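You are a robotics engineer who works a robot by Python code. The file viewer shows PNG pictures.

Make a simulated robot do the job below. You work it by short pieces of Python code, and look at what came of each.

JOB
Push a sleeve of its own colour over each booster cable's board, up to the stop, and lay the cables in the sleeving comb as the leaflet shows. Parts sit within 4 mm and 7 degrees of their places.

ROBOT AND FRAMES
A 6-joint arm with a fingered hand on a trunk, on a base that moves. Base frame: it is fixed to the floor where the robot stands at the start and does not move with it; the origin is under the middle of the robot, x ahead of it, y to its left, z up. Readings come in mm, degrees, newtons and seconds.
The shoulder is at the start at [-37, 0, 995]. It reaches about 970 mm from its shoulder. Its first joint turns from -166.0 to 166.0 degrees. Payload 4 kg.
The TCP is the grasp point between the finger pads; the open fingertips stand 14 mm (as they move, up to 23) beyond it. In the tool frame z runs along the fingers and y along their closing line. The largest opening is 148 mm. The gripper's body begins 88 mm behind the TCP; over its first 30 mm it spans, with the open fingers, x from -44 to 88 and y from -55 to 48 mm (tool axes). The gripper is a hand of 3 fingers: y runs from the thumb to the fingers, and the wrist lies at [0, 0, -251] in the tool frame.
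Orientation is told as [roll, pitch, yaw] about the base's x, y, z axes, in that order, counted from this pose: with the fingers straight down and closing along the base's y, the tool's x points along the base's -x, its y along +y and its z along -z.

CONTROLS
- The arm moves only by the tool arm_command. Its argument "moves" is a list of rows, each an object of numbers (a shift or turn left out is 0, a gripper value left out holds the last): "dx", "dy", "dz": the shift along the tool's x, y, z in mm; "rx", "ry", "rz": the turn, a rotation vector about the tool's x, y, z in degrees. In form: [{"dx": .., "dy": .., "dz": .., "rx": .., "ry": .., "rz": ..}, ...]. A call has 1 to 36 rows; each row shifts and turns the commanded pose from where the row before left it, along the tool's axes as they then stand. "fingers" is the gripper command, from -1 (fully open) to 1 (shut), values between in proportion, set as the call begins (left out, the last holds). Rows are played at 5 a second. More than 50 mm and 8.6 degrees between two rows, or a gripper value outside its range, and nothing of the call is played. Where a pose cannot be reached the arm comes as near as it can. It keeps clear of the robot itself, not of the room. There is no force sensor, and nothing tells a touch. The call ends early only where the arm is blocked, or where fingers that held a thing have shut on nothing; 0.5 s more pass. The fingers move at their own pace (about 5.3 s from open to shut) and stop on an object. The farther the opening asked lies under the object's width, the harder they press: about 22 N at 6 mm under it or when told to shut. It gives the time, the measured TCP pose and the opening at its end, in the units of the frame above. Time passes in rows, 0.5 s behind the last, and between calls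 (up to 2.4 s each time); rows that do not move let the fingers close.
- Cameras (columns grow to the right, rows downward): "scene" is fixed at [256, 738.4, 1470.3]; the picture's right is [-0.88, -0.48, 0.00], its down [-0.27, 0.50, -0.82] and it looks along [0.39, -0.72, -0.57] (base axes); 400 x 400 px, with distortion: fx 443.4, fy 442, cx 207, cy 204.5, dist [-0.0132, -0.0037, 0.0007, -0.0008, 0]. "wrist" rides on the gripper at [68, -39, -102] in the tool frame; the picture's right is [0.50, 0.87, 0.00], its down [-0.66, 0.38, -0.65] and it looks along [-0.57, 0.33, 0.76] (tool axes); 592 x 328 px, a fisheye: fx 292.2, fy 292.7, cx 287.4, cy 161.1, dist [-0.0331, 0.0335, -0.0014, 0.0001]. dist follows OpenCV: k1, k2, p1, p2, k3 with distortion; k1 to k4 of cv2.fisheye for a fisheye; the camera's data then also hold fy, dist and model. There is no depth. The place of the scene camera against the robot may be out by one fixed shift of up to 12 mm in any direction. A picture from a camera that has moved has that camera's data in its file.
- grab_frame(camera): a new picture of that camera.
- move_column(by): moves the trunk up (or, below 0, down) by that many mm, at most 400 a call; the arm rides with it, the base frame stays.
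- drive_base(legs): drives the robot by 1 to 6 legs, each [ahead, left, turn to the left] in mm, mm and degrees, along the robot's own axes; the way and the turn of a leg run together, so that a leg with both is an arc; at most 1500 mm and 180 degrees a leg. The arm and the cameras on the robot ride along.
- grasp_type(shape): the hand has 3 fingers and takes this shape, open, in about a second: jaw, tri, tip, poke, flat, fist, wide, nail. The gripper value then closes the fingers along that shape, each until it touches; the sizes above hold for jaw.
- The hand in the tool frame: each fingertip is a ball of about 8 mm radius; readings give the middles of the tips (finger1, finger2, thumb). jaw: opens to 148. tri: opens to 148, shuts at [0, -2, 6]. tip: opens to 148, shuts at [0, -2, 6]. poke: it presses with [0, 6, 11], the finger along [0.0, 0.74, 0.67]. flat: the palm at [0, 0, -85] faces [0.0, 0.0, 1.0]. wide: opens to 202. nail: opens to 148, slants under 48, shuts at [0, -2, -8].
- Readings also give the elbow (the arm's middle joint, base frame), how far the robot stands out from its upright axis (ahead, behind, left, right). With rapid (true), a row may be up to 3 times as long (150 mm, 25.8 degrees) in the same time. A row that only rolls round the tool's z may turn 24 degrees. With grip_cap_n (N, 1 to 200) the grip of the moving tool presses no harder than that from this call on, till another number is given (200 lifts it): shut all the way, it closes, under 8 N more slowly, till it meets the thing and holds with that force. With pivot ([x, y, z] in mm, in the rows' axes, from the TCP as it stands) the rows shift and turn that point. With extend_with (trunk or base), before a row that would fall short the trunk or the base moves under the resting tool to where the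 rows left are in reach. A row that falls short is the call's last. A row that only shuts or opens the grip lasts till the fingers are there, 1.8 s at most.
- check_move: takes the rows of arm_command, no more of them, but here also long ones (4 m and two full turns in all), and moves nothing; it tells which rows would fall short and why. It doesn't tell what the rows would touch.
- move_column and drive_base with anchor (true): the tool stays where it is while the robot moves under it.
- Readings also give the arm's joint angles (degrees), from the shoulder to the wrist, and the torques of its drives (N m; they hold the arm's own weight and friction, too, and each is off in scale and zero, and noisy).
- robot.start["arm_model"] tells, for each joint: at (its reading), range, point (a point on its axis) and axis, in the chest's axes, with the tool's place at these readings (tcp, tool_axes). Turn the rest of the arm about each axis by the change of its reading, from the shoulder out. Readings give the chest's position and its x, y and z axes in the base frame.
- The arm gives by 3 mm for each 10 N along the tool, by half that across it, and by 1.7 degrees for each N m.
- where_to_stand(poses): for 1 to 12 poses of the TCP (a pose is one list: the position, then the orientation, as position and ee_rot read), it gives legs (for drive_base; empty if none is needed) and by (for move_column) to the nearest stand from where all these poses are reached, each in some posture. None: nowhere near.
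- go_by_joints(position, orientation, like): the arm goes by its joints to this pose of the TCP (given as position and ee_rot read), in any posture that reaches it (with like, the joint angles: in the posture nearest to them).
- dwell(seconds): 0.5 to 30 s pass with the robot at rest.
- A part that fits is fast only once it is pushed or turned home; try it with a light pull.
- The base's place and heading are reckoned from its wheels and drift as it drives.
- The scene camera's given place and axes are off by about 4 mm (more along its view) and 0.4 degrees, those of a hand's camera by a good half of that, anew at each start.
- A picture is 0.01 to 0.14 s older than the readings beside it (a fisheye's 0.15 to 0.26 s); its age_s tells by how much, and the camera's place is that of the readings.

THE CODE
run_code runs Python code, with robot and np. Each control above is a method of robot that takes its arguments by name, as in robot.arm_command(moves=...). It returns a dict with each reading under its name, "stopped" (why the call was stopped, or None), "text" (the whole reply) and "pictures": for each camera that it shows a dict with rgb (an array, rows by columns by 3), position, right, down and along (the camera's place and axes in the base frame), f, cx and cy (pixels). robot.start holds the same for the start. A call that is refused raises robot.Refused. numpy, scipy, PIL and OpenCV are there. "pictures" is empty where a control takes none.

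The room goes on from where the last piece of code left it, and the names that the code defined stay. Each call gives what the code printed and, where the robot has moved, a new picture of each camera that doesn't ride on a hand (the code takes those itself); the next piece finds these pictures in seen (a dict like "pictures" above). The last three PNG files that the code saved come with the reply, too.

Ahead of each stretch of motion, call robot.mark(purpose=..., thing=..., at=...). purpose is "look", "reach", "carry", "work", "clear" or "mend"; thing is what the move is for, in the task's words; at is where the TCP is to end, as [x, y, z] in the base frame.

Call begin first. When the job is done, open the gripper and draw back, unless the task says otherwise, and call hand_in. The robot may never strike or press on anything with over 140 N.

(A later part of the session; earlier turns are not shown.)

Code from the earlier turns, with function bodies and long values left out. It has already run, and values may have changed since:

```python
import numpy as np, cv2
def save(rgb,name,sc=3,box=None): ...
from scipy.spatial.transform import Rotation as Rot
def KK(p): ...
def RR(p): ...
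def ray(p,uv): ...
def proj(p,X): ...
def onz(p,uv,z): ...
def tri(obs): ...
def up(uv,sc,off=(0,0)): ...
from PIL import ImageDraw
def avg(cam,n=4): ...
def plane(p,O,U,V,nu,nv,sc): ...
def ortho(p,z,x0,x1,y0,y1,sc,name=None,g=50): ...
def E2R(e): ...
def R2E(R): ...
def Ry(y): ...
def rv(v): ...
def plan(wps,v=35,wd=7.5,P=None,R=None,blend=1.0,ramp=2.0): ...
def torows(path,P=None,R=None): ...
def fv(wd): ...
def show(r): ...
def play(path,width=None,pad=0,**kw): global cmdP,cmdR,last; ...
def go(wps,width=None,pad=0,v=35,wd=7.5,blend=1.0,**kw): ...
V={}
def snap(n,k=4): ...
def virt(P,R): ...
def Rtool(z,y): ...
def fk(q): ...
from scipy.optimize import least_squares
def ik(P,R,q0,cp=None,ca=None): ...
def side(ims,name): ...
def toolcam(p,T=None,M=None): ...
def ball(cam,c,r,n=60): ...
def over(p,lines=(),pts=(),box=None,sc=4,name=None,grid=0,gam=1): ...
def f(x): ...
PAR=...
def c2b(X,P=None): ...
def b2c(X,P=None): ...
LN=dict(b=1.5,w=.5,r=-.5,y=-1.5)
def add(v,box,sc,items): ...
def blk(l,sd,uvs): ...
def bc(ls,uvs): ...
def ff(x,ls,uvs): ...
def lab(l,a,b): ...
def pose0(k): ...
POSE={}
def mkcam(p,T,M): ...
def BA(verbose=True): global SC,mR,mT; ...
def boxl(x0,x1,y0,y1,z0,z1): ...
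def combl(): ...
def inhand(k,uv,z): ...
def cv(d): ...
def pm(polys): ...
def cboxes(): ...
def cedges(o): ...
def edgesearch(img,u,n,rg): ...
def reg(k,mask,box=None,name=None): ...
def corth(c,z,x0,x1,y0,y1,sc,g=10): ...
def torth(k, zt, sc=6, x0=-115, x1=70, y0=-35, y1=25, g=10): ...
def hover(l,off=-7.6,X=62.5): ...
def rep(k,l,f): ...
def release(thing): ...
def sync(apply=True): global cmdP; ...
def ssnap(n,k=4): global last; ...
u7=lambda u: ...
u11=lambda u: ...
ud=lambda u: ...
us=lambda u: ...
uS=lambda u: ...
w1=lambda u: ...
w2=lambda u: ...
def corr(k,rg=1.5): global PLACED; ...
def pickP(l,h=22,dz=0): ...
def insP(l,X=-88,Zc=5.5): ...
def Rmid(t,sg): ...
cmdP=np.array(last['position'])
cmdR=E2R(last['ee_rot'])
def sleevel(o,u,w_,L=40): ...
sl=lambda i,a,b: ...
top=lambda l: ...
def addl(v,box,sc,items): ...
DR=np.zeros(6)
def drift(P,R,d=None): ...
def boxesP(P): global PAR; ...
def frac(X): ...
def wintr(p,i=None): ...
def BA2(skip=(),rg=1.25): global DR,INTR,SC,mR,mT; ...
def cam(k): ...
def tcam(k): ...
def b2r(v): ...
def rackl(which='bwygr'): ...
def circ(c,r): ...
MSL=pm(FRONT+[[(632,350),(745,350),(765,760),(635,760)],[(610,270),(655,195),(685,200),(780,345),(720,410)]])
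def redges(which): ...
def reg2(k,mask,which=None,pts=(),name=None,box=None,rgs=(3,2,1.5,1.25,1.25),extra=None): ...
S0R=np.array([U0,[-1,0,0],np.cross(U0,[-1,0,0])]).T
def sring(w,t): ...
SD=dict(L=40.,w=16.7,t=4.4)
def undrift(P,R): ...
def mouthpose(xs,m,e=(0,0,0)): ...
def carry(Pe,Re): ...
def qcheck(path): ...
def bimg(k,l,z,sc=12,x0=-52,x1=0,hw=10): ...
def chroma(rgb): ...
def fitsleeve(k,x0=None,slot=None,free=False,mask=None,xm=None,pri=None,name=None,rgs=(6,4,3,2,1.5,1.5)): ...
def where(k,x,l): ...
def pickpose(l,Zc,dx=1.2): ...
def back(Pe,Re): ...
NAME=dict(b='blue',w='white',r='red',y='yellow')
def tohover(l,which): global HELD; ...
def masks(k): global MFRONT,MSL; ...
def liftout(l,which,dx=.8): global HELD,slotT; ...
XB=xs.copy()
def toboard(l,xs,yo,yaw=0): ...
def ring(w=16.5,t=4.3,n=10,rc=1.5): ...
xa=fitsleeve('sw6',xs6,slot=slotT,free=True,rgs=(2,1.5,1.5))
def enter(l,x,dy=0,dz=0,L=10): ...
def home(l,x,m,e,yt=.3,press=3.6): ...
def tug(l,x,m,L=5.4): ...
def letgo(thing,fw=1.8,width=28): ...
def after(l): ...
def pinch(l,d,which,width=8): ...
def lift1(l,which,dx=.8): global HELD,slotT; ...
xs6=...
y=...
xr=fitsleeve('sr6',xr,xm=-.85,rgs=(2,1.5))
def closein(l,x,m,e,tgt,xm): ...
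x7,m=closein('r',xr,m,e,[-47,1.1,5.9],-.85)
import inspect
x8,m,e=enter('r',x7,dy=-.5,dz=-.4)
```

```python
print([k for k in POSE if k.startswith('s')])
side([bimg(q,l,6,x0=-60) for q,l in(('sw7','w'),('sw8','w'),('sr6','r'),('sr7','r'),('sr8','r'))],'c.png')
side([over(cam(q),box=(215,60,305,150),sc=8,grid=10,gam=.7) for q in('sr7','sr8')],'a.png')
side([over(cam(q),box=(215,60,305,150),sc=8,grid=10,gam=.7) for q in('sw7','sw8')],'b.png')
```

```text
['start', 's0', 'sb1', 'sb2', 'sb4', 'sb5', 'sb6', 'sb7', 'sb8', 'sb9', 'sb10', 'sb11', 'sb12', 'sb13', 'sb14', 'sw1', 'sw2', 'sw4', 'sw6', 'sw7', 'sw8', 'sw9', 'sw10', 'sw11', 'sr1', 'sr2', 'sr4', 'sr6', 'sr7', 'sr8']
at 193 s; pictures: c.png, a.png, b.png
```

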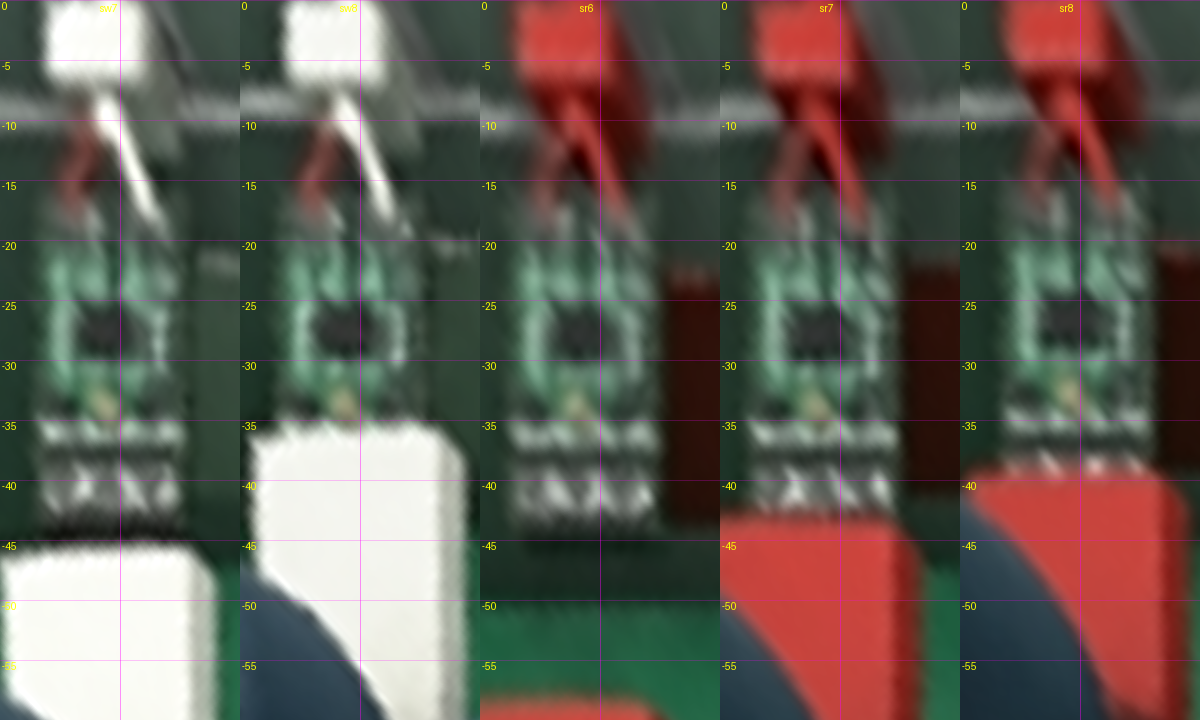

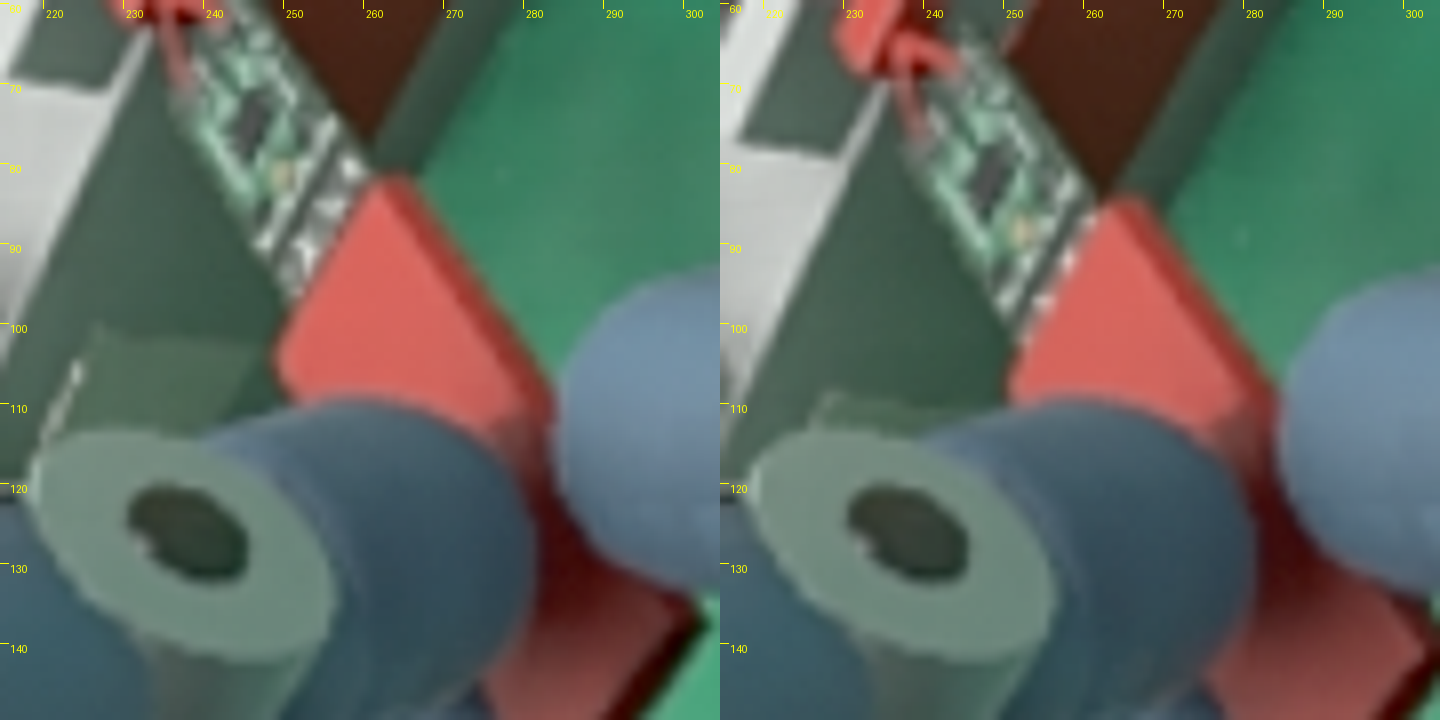

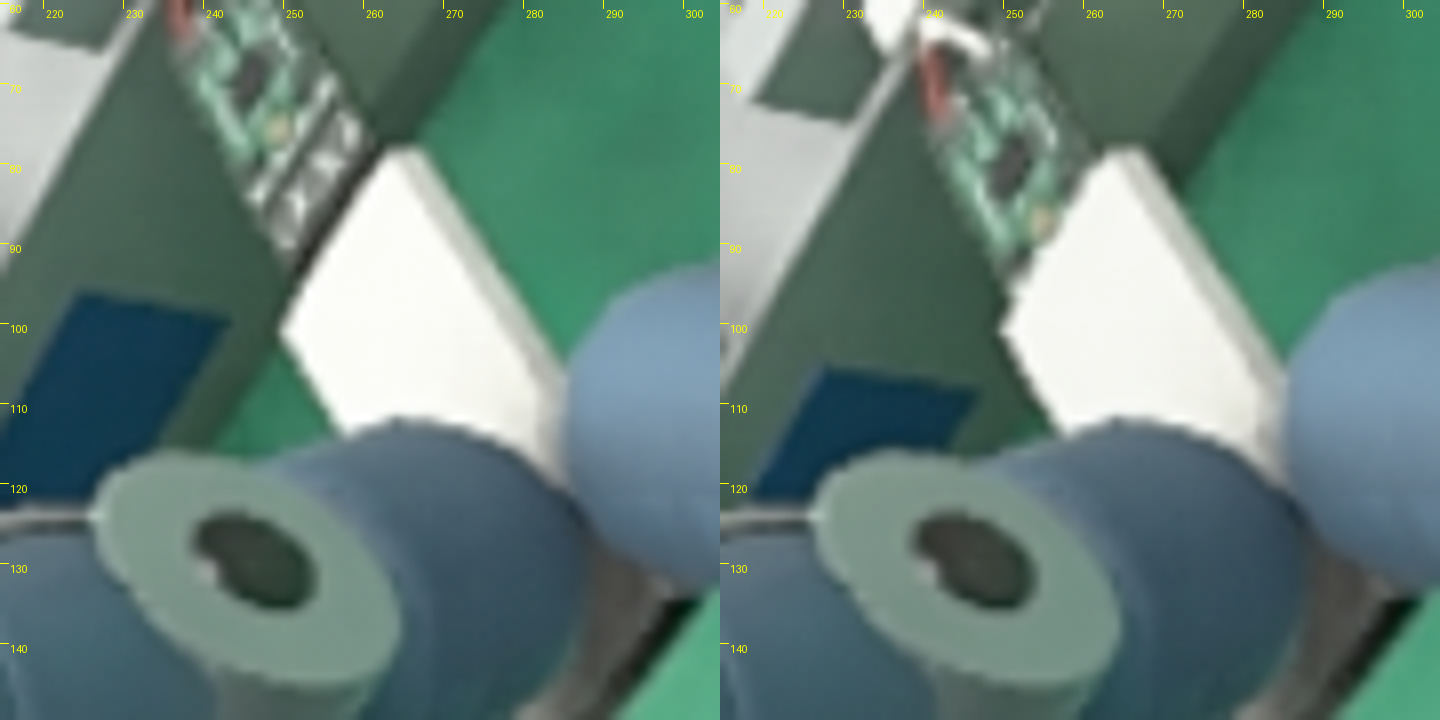

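```python
for k in ['sb7','sb8','sb9','sb10','sb11','sw7','sw8','sw9','sw10','sr6','sr7','sr8']:
    p=V[k];print(k,(p['P']-p['cP']).round(2),np.degrees(Rot.from_matrix(p['R']@p['cR'].T).as_rotvec()).round(2),p['tips'].tolist(), b2c(POSE[k][0]))
print(SC.keys(),PAR)
sc8=avg('scene',12)
c=dict(SC);c['rgb']=sc8['rgb']
over(c,box=(180,195,270,270),sc=12,grid=10,gam=.7).save('a.png')
```

```text
sb7 [-1.26  1.03 -0.5 ] [-0.12  0.19 -0.11] [[13.3, 3.6, 5.1], [-15.2, 4.6, 3.6], [-0.2, -9.2, 1.7]] [-86.17  91.76  13.96]
sb8 [-1.32  0.66 -0.17] [-0.1   0.29 -0.21] [[13.3, 3.6, 5.1], [-15.2, 4.6, 3.6], [-0.2, -9.2, 1.7]] [-76.51  91.    12.93]
sb9 [-1.48  0.14 -0.6 ] [-0.1   0.29 -0.21] [[13.3, 3.6, 5.1], [-15.2, 4.6, 3.6], [-0.2, -9.2, 1.7]] [-47.46  90.12  14.63]
sb10 [-1.76  0.28 -0.6 ] [-0.1   0.29 -0.21] [[13.3, 3.6, 5.1], [-15.2, 4.6, 3.6], [-0.2, -9.2, 1.7]] [-44.75  90.22  14.8 ]
sb11 [-1.85  0.91  0.29] [-0.1   0.29 -0.21] [[14.1, 3.8, 3.8], [-15.2, 4.6, 3.6], [-0.2, -9.2, 1.7]] [-44.26  91.35  15.17]
sw7 [-0.25  0.79  0.61] [-0.2  -0.12  0.12] [[14.2, 3.3, 6.1], [-15.1, 3.4, 6.8], [0.1, -5.1, 2.1]] [-87.12  29.74  13.27]
sw8 [-0.49 -0.58 -0.3 ] [-0.2  -0.12  0.12] [[14.2, 3.3, 6.1], [-15.1, 3.4, 6.8], [0.1, -5.1, 2.1]] [-76.06  29.58  12.33]
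sw9 [-2.05 -0.42  1.72] [-0.07  0.   -0.23] [[14.2, 3.3, 6.1], [-14.3, 4.3, 5.7], [0.6, -4.2, 2.3]] [-46.11  30.04  14.27]
sw10 [-1.55  0.22  1.22] [-0.07  0.   -0.23] [[14.2, 3.3, 6.1], [-14.3, 4.3, 5.7], [0.6, -4.2, 2.3]] [-49.86  29.62  14.49]
sr6 [-2.02  0.33 -2.19] [-0.09  0.24 -0.04] [[14.0, 2.7, 5.4], [-14.0, 3.7, 5.0], [-0.2, -8.6, 2.6]] [-99.35 -30.52  14.83]
sr7 [-0.23  1.47 -0.21] [-0.03  0.18  0.03] [[14.0, 2.7, 5.4], [-14.0, 3.7, 5.0], [-0.2, -8.6, 2.6]] [-82.94 -29.38  13.  ]
sr8 [-2.41 -0.7  -0.02] [ 0.08  0.26 -0.07] [[13.9, 4.9, 5.3], [-14.0, 3.7, 5.0], [-0.2, -8.6, 2.6]] [-76.41 -31.61  12.99]
dict_keys(['position', 'right', 'down', 'along', 'f', 'cx', 'cy', 'fy', 'dist', 'model', 'age_s', 'rgb']) {'cx': np.float64(617.5321410784871), 'cy': np.float64(21.692844916697773), 'cz': np.float64(833.9781875923286), 'yaw': np.float64(-6.374399292506431), 'W': np.float64(124.45060328549319), 'H': np.float64(33.47871728627104), 'D': np.float64(156.7990207804607), 'wt': np.float64(7.57533814226146), 'wh': np.float64(10.955504612916652), 'pit': np.float64(59.83719737503189), 'x0': np.float64(0.9623649808908737), 'x1': np.float64(8.937545732976858), 'bh': np.float64(10.518338802086163), 's': np.float64(3.2392196991595283), 'bo': np.float64(17.68340242154216), 'f0': np.float64(16.884854110827177), 'fl': np.float64(19.441924189257886), 'f1': np.float64(89.11529642040061), 'fy': np.float64(16.13180345144722), 'fh': np.float64(7.2681866681885055), 'ft': np.float64(2.5884778561414765), 'lw': np.float64(17.302590663982507), 'rx0': np.float64(14.490386682875853), 'rx1': np.float64(45.901960294594275), 'ry0': np.float64(209.46961528724253), 'rzt': np.float64(-12.48174037301656), 'ryaw': np.float64(-0.08637045820620615), 'sx': np.float64(30.367153396930235), 'sy': np.float64(228.8114294855369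), 'sp': np.float64(39.92849104800428), 'sw': np.float64(8.99274006123151), 'st': np.float64(2.5499156713604374), 'sz': np.float64(13.611709604153958), 'txb': np.float64(30.124601866419358), 'tyb': np.float64(229.08802919173257), 'txw': np.float64(30.35197108647785), 'tyw': np.float64(268.75034818348496), 'txy': np.float64(30.55999647538238), 'tyy': np.float64(308.7006920341444), 'txg': np.float64(30.29124269473556), 'tyg': np.float64(348.71359917988934), 'txr': 30.55, 'tyr': 388.6}
at 197 s; pictures: a.png
```

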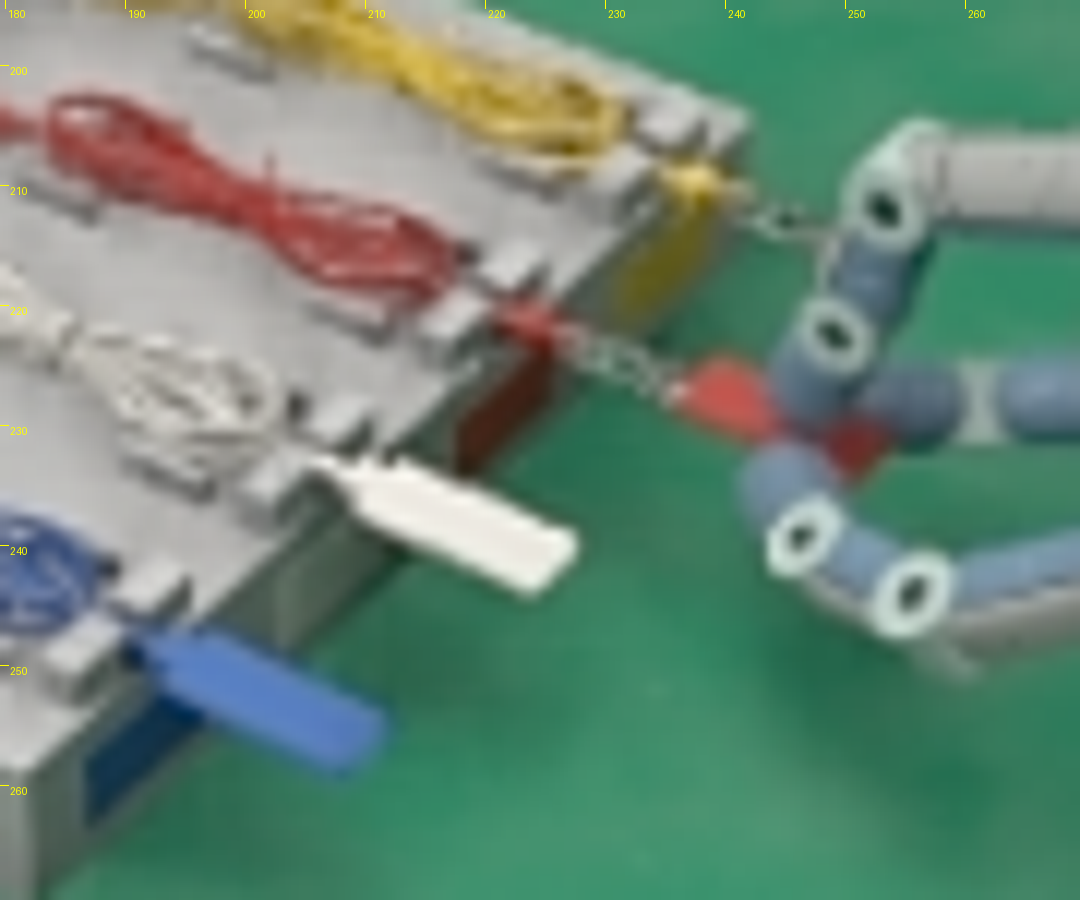

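```python
def slpts(k,x):
    P,R=POSE[k];M=S0R@rv(x[3:6]);r=sring(x[7],x[8]);return P+(x[:3]+np.r_[r,r+[x[6],0,0]]@M.T)@R.T
def seated(l,y=0,z=5.9):
    r=sring(16.4,4.2);return c2b(np.r_[r,r+[40.4,0,0]]+[-50.5,LN[l]*PAR['pit']+y,z])
def hullpts(c,X):
    u=proj(c,X);i=cv2.convexHull(u.astype(np.float32),returnPoints=False).ravel();return X[np.r_[i,i[:1]]]
c=dict(SC);c['rgb']=sc8['rgb']
L=[hullpts(c,X) for X in(slpts('sr8',x8),seated('w'),seated('b'))]
over(c,L,box=(185,212,262,262),sc=15,grid=10,gam=.7).save('a.png')
cw=cam('sr8');ray=c2b(m+[0,LN['r']*PAR['pit'],0])-cw['position'];ray/=np.linalg.norm(ray);print('ray comb',ray@rv([0,0,PAR['yaw']]))
X=c2b(m+[0,LN['r']*PAR['pit'],0]);print(proj(c,X),proj(c,X-3*ray)-proj(c,X))
```

```text
ray comb [ 0.67  0.46 -0.58]
[[236.64 227.54]] [[ 1.09 -0.58]]
at 197 s; pictures: a.png
```

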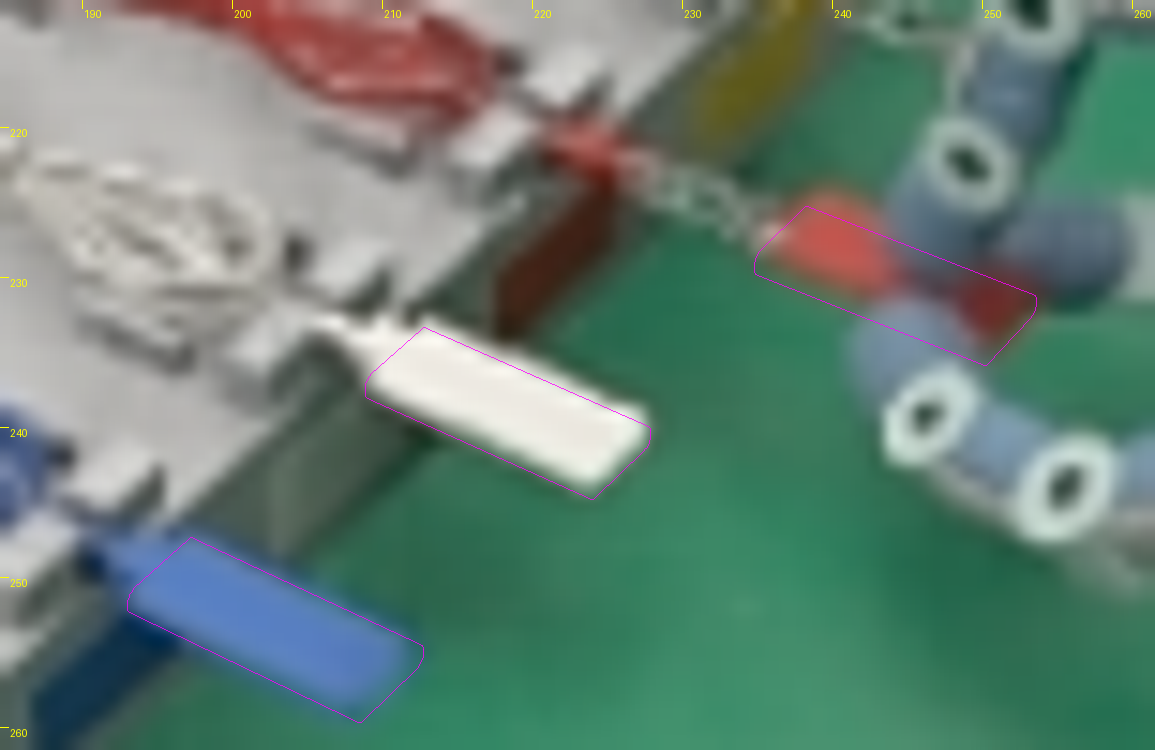

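```python
def hull2(c,X):
    u=proj(c,X);return u[cv2.convexHull(u.astype(np.float32),returnPoints=False).ravel()]
def sd2(h,m):
    e=np.roll(h,-1,0)-h;L=np.linalg.norm(e,axis=1);k_=L>1e-4;n=np.c_[e[:,1],-e[:,0]][k_]/L[k_,None];n*=np.sign(((h[k_]-h.mean(0))*n).sum(1))[:,None]
    return ((m[:,None]-h[k_][None])*n[None]).sum(2).max(1)
def edges2(img,h,rg,keep,step=.5,gm=4):
    hh=np.r_[h,h[:1]];s=np.r_[0,np.cumsum(np.linalg.norm(np.diff(hh,axis=0),axis=1))];q=np.arange(0,s[-1],step)
    I=lambda q:np.c_[np.interp(q%s[-1],s,hh[:,0]),np.interp(q%s[-1],s,hh[:,1])];u=I(q);t=I(q+.5)-I(q-.5);t/=np.linalg.norm(t,axis=1,keepdims=True);n=np.c_[-t[:,1],t[:,0]]
    s_,g,inn=edgesearch(img,u,n,rg);m=u+s_[:,None]*n;return m[inn&(g>gm)&keep(u)]
im8=cv2.GaussianBlur(sc8['rgb'].astype(np.float32),(0,0),.4)
allm=[];LL=[]
def imfit(X,keep):
    d=np.zeros(2)
    for rg in(2,1.5,1.25,1.25):
        mm=edges2(im8,hull2(c,X)+d,rg,keep);o=least_squares(lambda d:sd2(hull2(c,X)+d,mm),d,loss='soft_l1',f_scale=.3);d=o.x
    allm.append(mm);return d,len(mm),o.fun.mean(),o.fun.std()
print('b',imfit(seated('b'),lambda u:u[:,0]>199))
print('w',imfit(seated('w'),lambda u:u[:,0]>214))
print('r mouth',imfit(slpts('sr8',x8),lambda u:(u[:,0]<243)&~((u[:,0]<238)&(u[:,1]<228)&(u[:,1]>225.5))))
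print('r tail',imfit(slpts('sr8',x8),lambda u:(u[:,0]>249)&(u[:,1]>231)))
box=(185,212,262,262);im=over(c,L,box=box,sc=15,grid=10,gam=.7);d=ImageDraw.Draw(im)
for q in (np.concatenate(allm)-box[:2]+.5)*15-.5:d.ellipse([q[0]-2,q[1]-2,q[0]+2,q[1]+2],fill=(255,255,0))
im.save('a.png')
over(cam('sw11'),[hullpts(cam('sw11'),seated(l)) for l in 'wb'],box=(130,40,330,260),sc=5,gam=.7).save('b.png')
```

```text
b (array([-0.87, -0.64]), 62, np.float64(-0.15607999206569273), np.float64(0.22408249877465694))
w (array([-0.21, -0.84]), 64, np.float64(-0.05790059319284589), np.float64(0.15298838455461644))
r mouth (array([ 1.11, -1.14]), 28, np.float64(-0.09039383469890375), np.float64(0.19021577199674242))
r tail (array([-0.35,  0.34]), 11, np.float64(0.052342002584717134), np.float64(0.2708540882364601))
at 197 s; pictures: a.png, b.png
```

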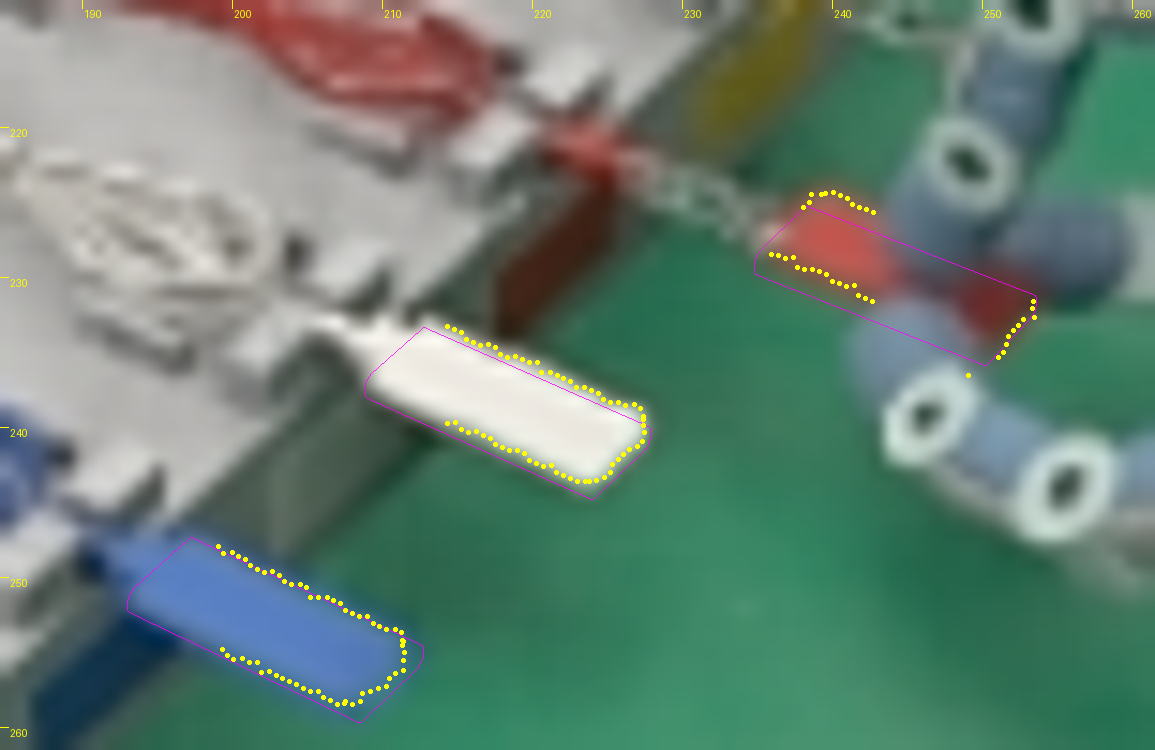

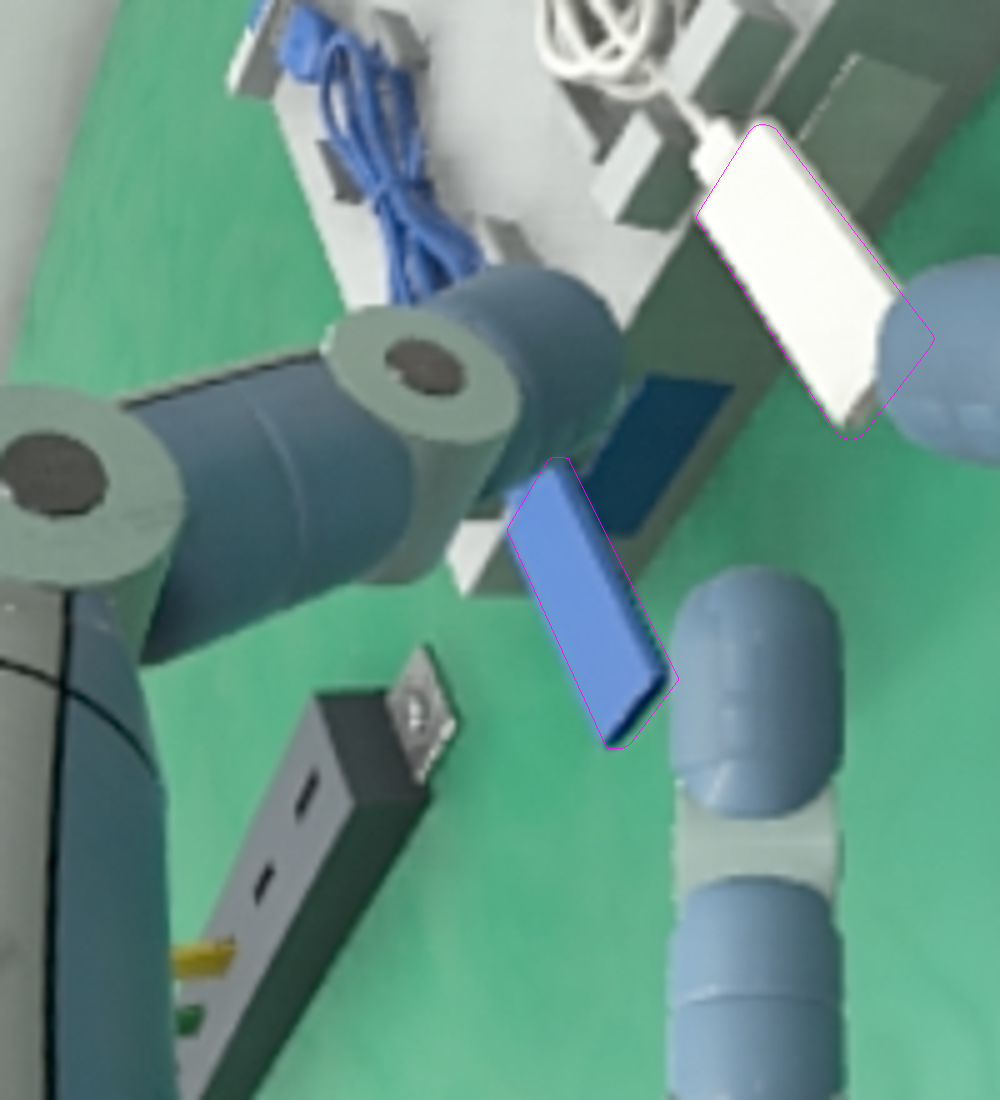

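```python
src=inspect.getsource(fitsleeve).replace("name=None,rgs","name=None,mx=None,rgs").replace("            if slot is not None","            if mx is not None:r.append([((x[:3]+x[6]*M[:,0])[0]-mx)/.05])\n            if slot is not None").replace("def fitsleeve","def fitsl2")
exec(src)
for mx in(-2,-1.4,-.8,-.2):
    xx=fitsl2('sr8',x8,xm=-.6,mx=mx,rgs=(2,1.5));where('sr8',xx,'r')
x8=fitsl2('sr8',x8,xm=-.6,mx=-.8,rgs=(2,1.5));m,e=where('sr8',x8,'r')
V['sr8a']=V['sr8'];POSE['sr8a']=POSE['sr8'];V['sr7a']=V['sr7'];POSE['sr7a']=POSE['sr7']
P0=cmdP.copy();robot.mark(purpose='mend',thing='red sleeve',at=(P0+b2r([-5.5,1,-1.4])).round().tolist())
play([(P0+b2r(d),cmdR) for d in([-2.5,0,0],[-4.8,.3,-.5],[-5.5,.9,-1.4])])
ssnap('sr7');reg2('sr7',MSL);x7=fitsl2('sr7',x8,xm=-.6,mx=-.8,pri=(x8,[.3,.5,.5,1,3,1]),rgs=(3,2,1.5),name='b.png');m,e=where('sr7',x7,'r')
side([bimg(q,l,6,x0=-60) for q,l in(('sw7','w'),('sr7a','r'),('sr8a','r'),('sr7','r'))],'c.png')
def scenechk(k,x,name='a.png',box=(205,195,275,250)):
    global c,im8,allm
    s=avg('scene',8);c=dict(SC);c['rgb']=s['rgb'];V[k]['scene']=s['rgb'];im8=cv2.GaussianBlur(s['rgb'].astype(np.float32),(0,0),.4);allm=[]
    X=slpts(k,x);h=hull2(c,X);n=len(X)//2;um=proj(c,X[n:].mean(0))[0];ut=proj(c,X[:n].mean(0))[0];a=(ut-um)/np.linalg.norm(ut-um);nn=np.array([a[1],-a[0]])
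    r=imfit(X,lambda u:((u-um)@a<7)&((u-um)@a>-2)&(abs((u-um)@nn-.8)>1.7));print('scene cross offset px',r[0]@nn,r)
    im=over(c,[hullpts(c,X)],box=box,sc=14,grid=10,gam=.7);d=ImageDraw.Draw(im)
    for q in (np.concatenate(allm)-box[:2]+.5)*14-.5:d.ellipse([q[0]-2,q[1]-2,q[0]+2,q[1]+2],fill=(255,255,0))
    im.save(name)
scenechk('sr7',x7)
```

```text
sr8 sleeve n 101 rms 0.28 x [-1.44  9.72 -0.73 -0.33  0.49  0.77 40.4  16.4   4.2 ] mouth [ -1.98 -12.    33.34]
sr8 mouth in lane [-41.69   0.14   5.9 ] turn [ 0.47 -1.15  0.34]
sr8 sleeve n 100 rms 0.25 x [-0.71  9.22 -1.83 -0.82  0.98  0.99 40.4  16.4   4.2 ] mouth [ -1.4  -12.19  32.42]
sr8 mouth in lane [-42.38  -0.44   6.53] turn [-0.01 -0.65  0.57]
sr8 sleeve n 101 rms 0.27 x [ 0.11  8.68 -3.05 -1.1   1.6   1.35 40.4  16.39  4.19] mouth [ -0.83 -12.35  31.43]
sr8 mouth in lane [-43.14  -1.01   7.19] turn [-0.29 -0.03  0.92]
sr8 sleeve n 102 rms 0.32 x [ 0.73  8.22 -4.08 -2.23  2.05  1.43 40.39 16.39  4.19] mouth [ -0.25 -12.53  30.56]
sr8 mouth in lane [-43.79  -1.6    7.78] turn [-1.42  0.42  0.99]
sr8 sleeve n 101 rms 0.27 x [ 0.11  8.68 -3.05 -1.1   1.6   1.35 40.4  16.39  4.19] mouth [ -0.83 -12.35  31.43]
sr8 mouth in lane [-43.14  -1.01   7.19] turn [-0.29 -0.03  0.92]
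3 rows
t 198.1 pos [538.3, -1.3, 844.5] rot [-59.0, -0.7, 83.1] w 16.2 stopped None
 tips [[14.6, 2.6, 5.4], [-14.0, 3.7, 5.0], [-0.2, -8.6, 2.6]] q [47.3, 39.3, 0.0, 94.3, 111.0, 42.1, 48.0] tau [2.01, -16.12, -0.75, -4.03, 0.45, 0.4, -0.07]
 err [-0.95  0.18 -1.61] [-0.05 -0.02 -0.07] chest [-74.9, 422.5, 1000.8] [-7.6, 421.8, -0.1]
settled [538.1, -1.4, 844.4] [-59.0, -0.7, 83.1] [-1.15  0.08 -1.71]
sr7 n 169 rms 0.44 dx [-0.84  0.52  0.12  0.02 -0.03  0.01] TCP in comb [-78.97 -30.04  11.45]
sr7 sleeve n 103 rms 0.3 x [ 0.1   7.   -1.63 -0.93  2.62  1.31 40.4  16.4   4.2 ] mouth [ -0.81 -13.41  33.22]
sr7 mouth in lane [-43.59   0.56   5.75] turn [-0.18  0.77  0.97]
scene cross offset px 0.8879434481219042 (array([ 0.42, -0.79]), 31, np.float64(-0.11867272869429077), np.float64(0.2186094515975943))
at 201 s; pictures: scene, b.png, c.png, a.png
```

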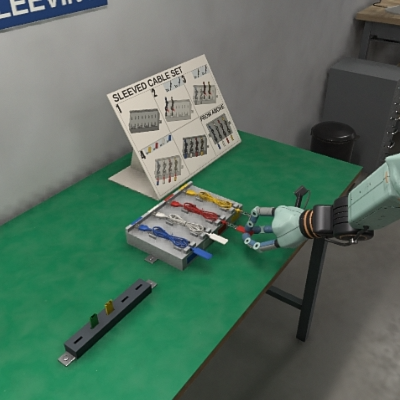

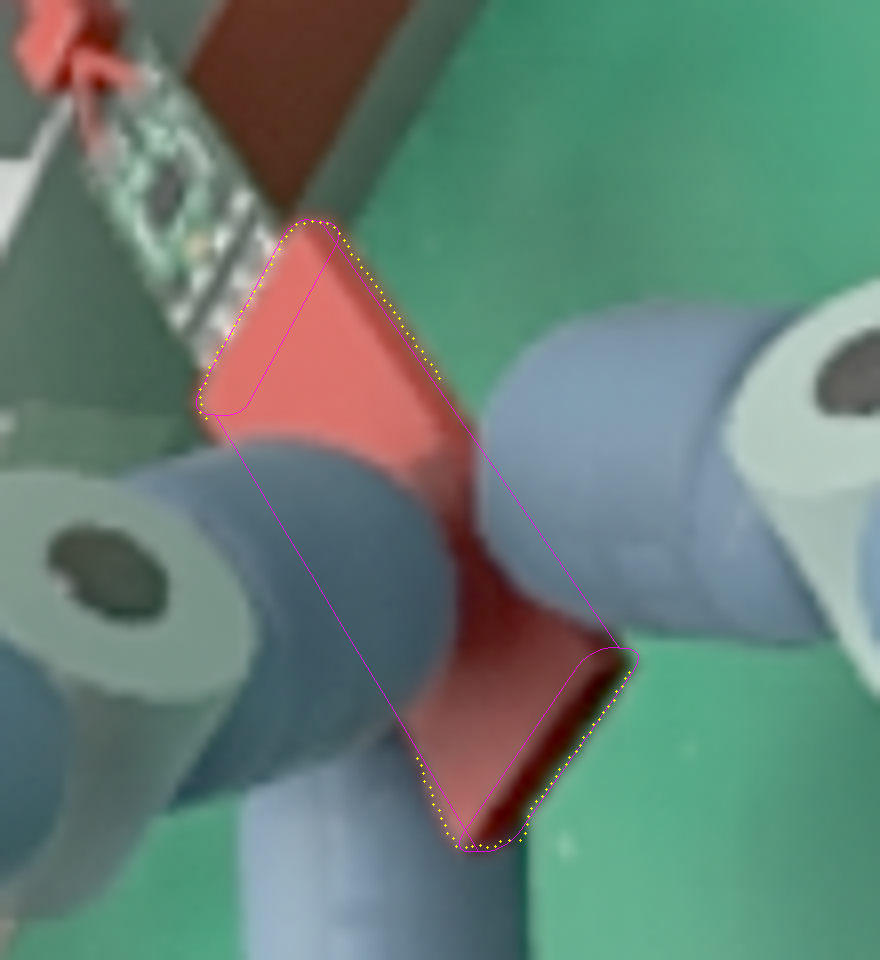

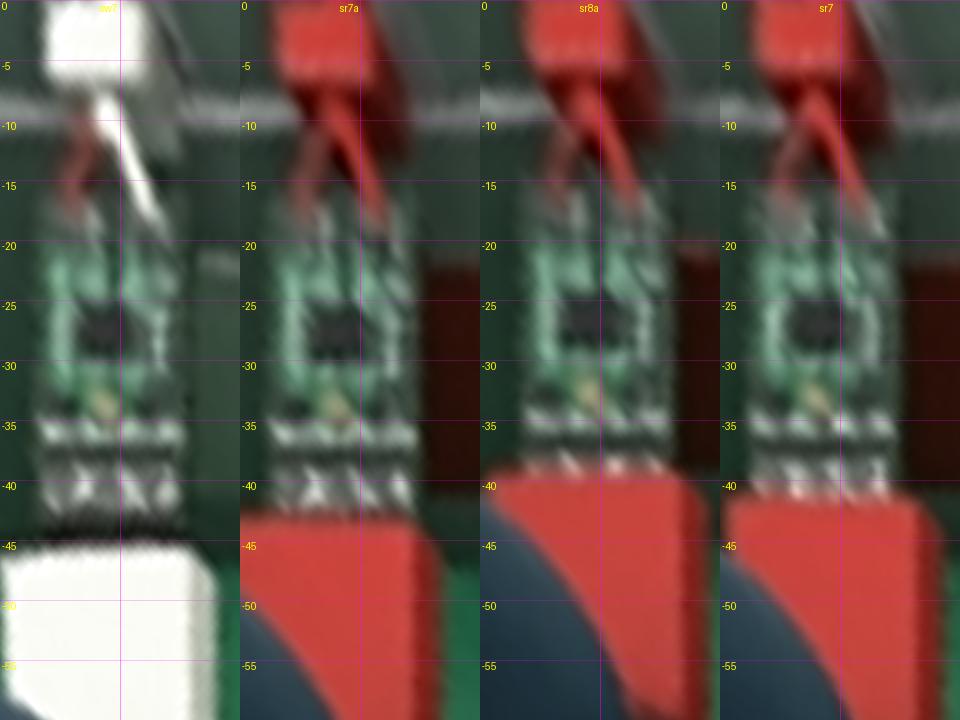

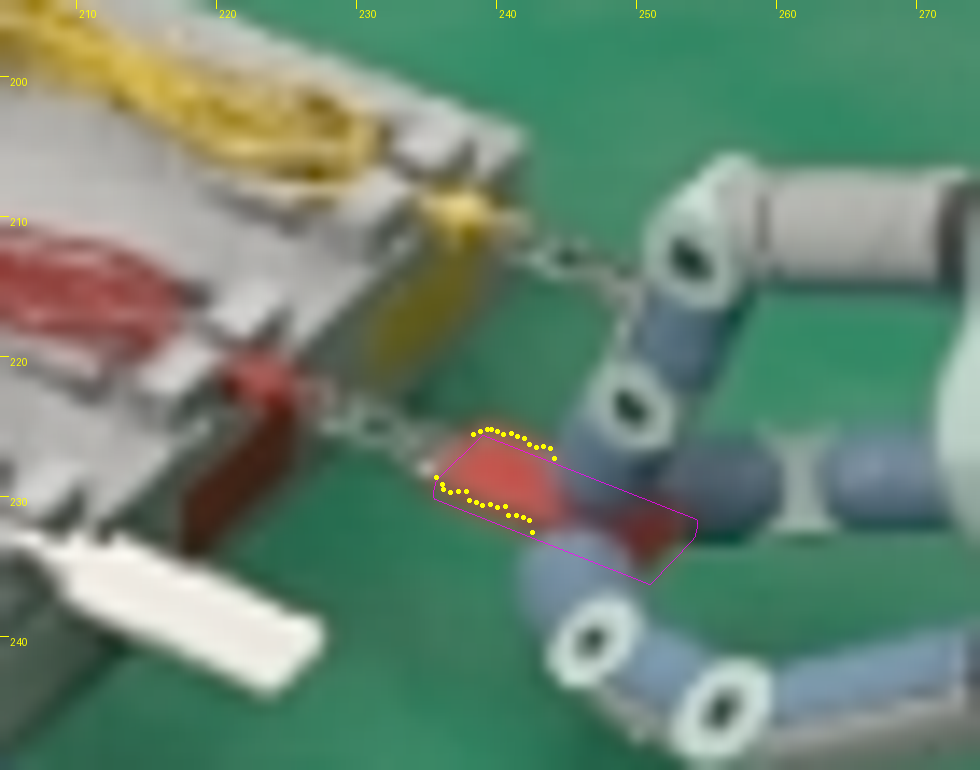

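```python
print(DR)
for k in ['sb7','sb8','sb9','sb10','sb11','sb12','sb13','sw6','sw7','sw8','sw9','sw10','sr6','sr7a','sr8a','sr7']:
    p=V[k];cm=b2c(drift(p['cP'],p['cR'])[0]);rd=b2c(drift(p['P'],p['R'])[0]);print(k,'cmd',cm,'read-cmd',rd-cm,'reg-cmd',b2c(POSE[k][0])-cm,p['q'])
```

```text
[-1.45  1.55  0.12  0.02  0.07  0.14]
sb7 cmd [-83.94  90.69  14.63] read-cmd [-1.37  0.88 -0.5 ] reg-cmd [-2.23  1.06 -0.66] [35.9, 29.9, 0.0, 112.4, 134.9, 39.9, 30.2]
sb8 cmd [-73.94  89.99  14.48] read-cmd [-1.39  0.5  -0.16] reg-cmd [-2.57  1.01 -1.54] [35.5, 30.7, 0.0, 110.6, 134.6, 39.0, 31.0]
sb9 cmd [-45.44  89.54  15.38] read-cmd [-1.49 -0.03 -0.6 ] reg-cmd [-2.02  0.58 -0.75] [33.9, 32.8, 0.0, 105.0, 133.4, 35.8, 34.0]
sb10 cmd [-42.44  89.54  15.38] read-cmd [-1.79  0.08 -0.6 ] reg-cmd [-2.31  0.69 -0.57] [33.8, 33.0, 0.0, 104.4, 133.2, 35.5, 34.4]
sb11 cmd [-40.44  89.54  15.38] read-cmd [-1.94  0.69  0.3 ] reg-cmd [-3.83  1.81 -0.21] [33.6, 32.9, 0.0, 104.4, 133.4, 35.3, 34.3]
sb12 cmd [-42.84  89.54  15.38] read-cmd [ 1.13  0.07 -1.4 ] reg-cmd [-1.7   1.19 -0.8 ] [33.7, 33.0, 0.0, 104.4, 133.3, 35.5, 34.3]
sb13 cmd [-45.89  88.32  14.47] read-cmd [-0.68 -0.18  0.11] reg-cmd [-2.01  1.13 -0.51] [34.0, 32.9, 0.0, 105.0, 133.4, 35.9, 33.9]
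sw6 cmd [-98.19  30.04  16.  ] read-cmd [-0.3   0.65 -0.66] reg-cmd [-0.94  0.97 -0.32] [43.6, 33.0, 0.0, 107.1, 122.2, 43.2, 33.5]
sw7 cmd [-84.84  28.83  13.41] read-cmd [-0.34  0.76  0.61] reg-cmd [-2.28  0.91 -0.14] [42.8, 34.2, 0.0, 104.8, 122.1, 42.2, 34.5]
sw8 cmd [-74.84  28.83  13.31] read-cmd [-0.42 -0.63 -0.3 ] reg-cmd [-1.22  0.75 -0.98] [42.1, 35.1, 0.0, 102.8, 121.8, 41.2, 35.5]
sw9 cmd [-42.37  28.85  13.65] read-cmd [-1.99 -0.65  1.72] reg-cmd [-3.74  1.19  0.62] [40.2, 37.1, 0.0, 97.1, 120.1, 38.1, 41.2]
sw10 cmd [-47.77  28.5   13.65] read-cmd [-1.56  0.05  1.23] reg-cmd [-2.09  1.12  0.85] [40.4, 36.8, 0.0, 97.9, 120.4, 38.6, 40.7]
sr6 cmd [-96.82 -31.36  16.61] read-cmd [-2.05  0.1  -2.18] reg-cmd [-2.53  0.84 -1.77] [48.9, 37.6, 0.0, 96.9, 108.3, 43.3, 48.6]
sr7a cmd [-80.96 -30.9   14.11] read-cmd [-0.4   1.43 -0.21] reg-cmd [-1.98  1.52 -1.11] [47.6, 38.8, 0.0, 95.2, 111.2, 42.4, 47.6]
sr8a cmd [-70.96 -31.4   13.71] read-cmd [-2.32 -0.97 -0.02] reg-cmd [-5.45 -0.21 -0.72] [47.2, 39.5, 0.0, 93.5, 110.4, 41.6, 49.0]
sr7 cmd [-76.46 -30.5   12.31] read-cmd [-1.16 -0.05 -1.71] reg-cmd [-2.5   0.46 -0.87] [47.3, 39.4, 0.0, 94.3, 111.0, 42.1, 48.0]
at 201 s; pictures: none, as the robot has not moved
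```

```python
def enter2(l,x,dy=0,dz=0,L=8,mx=-.8,xm=-.6):
    k='s'+l+'8';robot.mark(purpose='work',thing=NAME[l]+' sleeve',at=(cmdP+b2r([37,0,0])).round().tolist());P0=cmdP.copy()
    play([(P0+b2r([s*L,dy*min(1,s*4),dz*min(1,s*4)]),cmdR) for s in(.2,.45,.72,1)])
    ssnap(k);reg2(k,MSL);x8=fitsl2(k,x,xm=xm,mx=mx,pri=(x,[.3,.5,.5,1,3,1]),rgs=(3,2,1.5),name='b.png');m,e=where(k,x8,l)
    side([bimg(q,l,6,x0=-60) for q in('s'+l+'7',k)],'c.png');return x8,m,e
x8,m,e=enter2('r',x7,dy=.4,dz=-.2)
```

```text
4 rows
t 202.3 pos [544.9, -2.3, 844.8] rot [-58.8, -0.8, 83.3] w 16.2 stopped None
 tips [[14.6, 2.6, 5.4], [-14.0, 3.7, 5.0], [-0.2, -8.6, 2.6]] q [46.7, 39.9, 0.0, 93.1, 110.9, 41.4, 48.8] tau [2.5, -16.48, -0.81, -4.09, 0.4, 0.35, -0.09]
 err [-2.35 -0.31 -1.12] [0.07 0.17 0.13] chest [-74.9, 422.5, 1000.8] [-7.7, 421.8, -0.1]
settled [544.7, -2.4, 844.9] [-58.9, -0.6, 83.2] [-2.55 -0.41 -1.02]
sr8 n 171 rms 0.45 dx [-0.67  1.57 -0.21  0.01 -0.03  0.03] TCP in comb [-71.38 -28.95  10.92]
sr8 sleeve n 103 rms 0.3 x [ 0.02  7.12 -1.43 -1.02  1.89  1.19 40.4  16.4   4.2 ] mouth [ -0.81 -13.74  33.16]
sr8 mouth in lane [-35.89   1.64   5.52] turn [-0.32  0.06  0.85]
at 204 s; pictures: scene, b.png, c.png
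```

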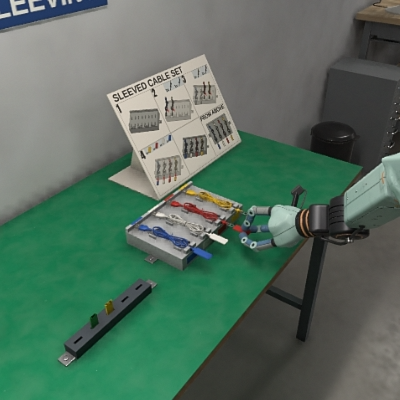

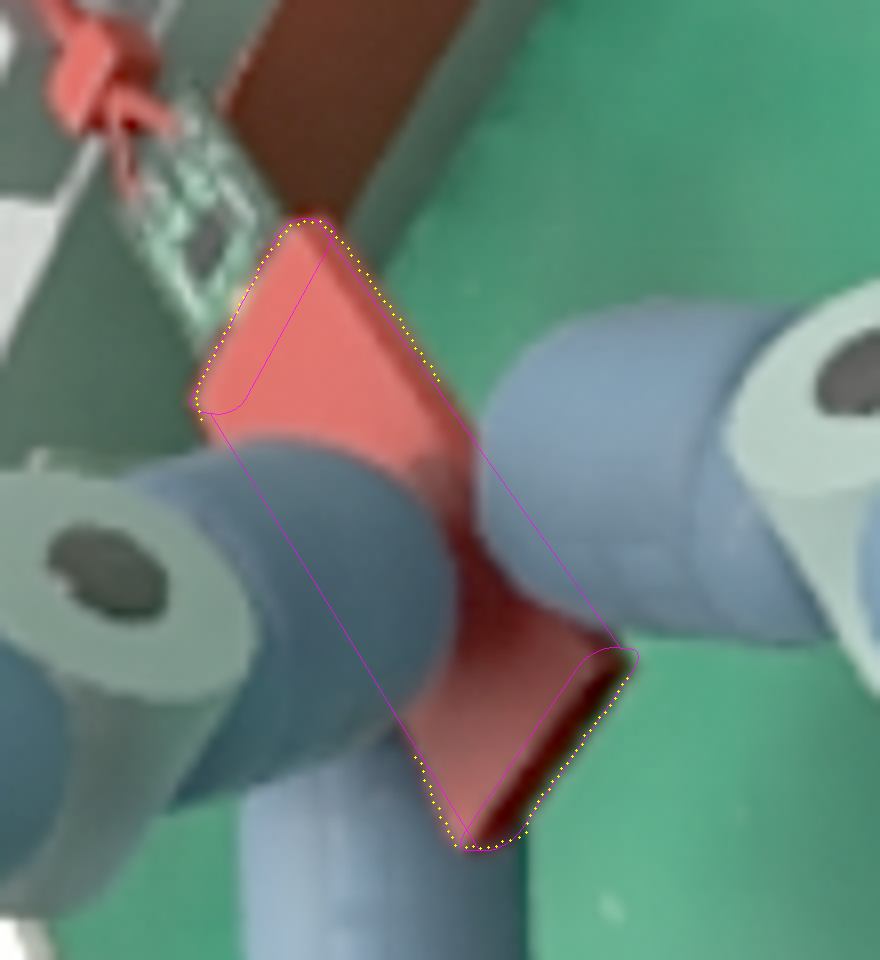

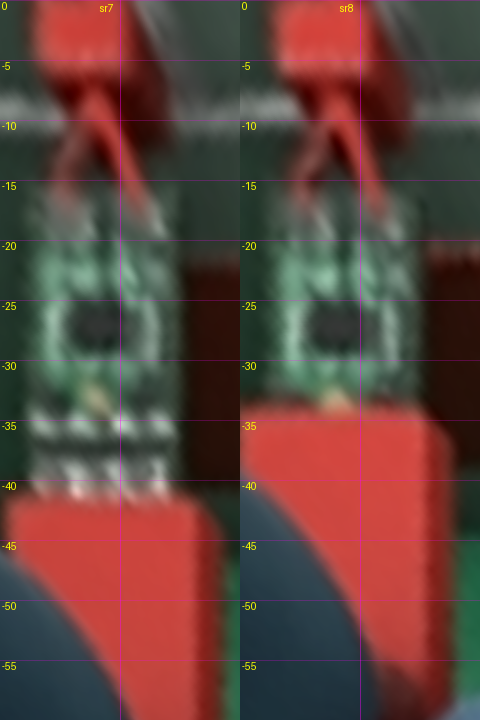

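```python
x9,m=home('r',x8,m,e,yt=.6)
```

```text
12 rows
t 208.8 pos [574.7, -6.3, 845.6] rot [-58.8, -0.7, 82.6] w 16.4 stopped None
 tips [[14.6, 2.6, 5.4], [-14.0, 3.7, 5.0], [-0.2, -8.6, 2.6]] q [44.8, 42.1, 0.0, 87.4, 109.2, 38.5, 53.0] tau [0.11, -18.23, -0.81, -5.49, 0.79, 0.75, -0.11]
 err [-3.14 -0.04 -0.64] [-0.3   0.21  0.11] chest [-75.6, 422.5, 1001.1] [-7.8, 421.8, -0.1]
settled [574.8, -6.2, 845.6] [-58.8, -0.7, 82.6] [-3.04  0.06 -0.64]
sr9 n 196 rms 0.46 dx [-1.14  0.82 -0.49 -0.01 -0.05  0.01] TCP in comb [-42.28 -30.09  11.21]
[[14.6, 2.6, 5.4], [-14.0, 3.7, 5.0], [-0.2, -8.6, 2.6]] [0.21, -18.19, -0.86, -5.56, 0.72, 0.8, -0.07]
sr9 sleeve n 101 rms 0.34 x [-0.11  8.64 -2.6  -0.51  1.97  1.77 40.4  16.4   4.2 ] mouth [ -1.35 -12.17  32.  ]
sr9 mouth in lane [-8.59  0.78  5.05] turn [0.25 0.19 0.96]
at 210 s; pictures: scene, b.png, c.png
```

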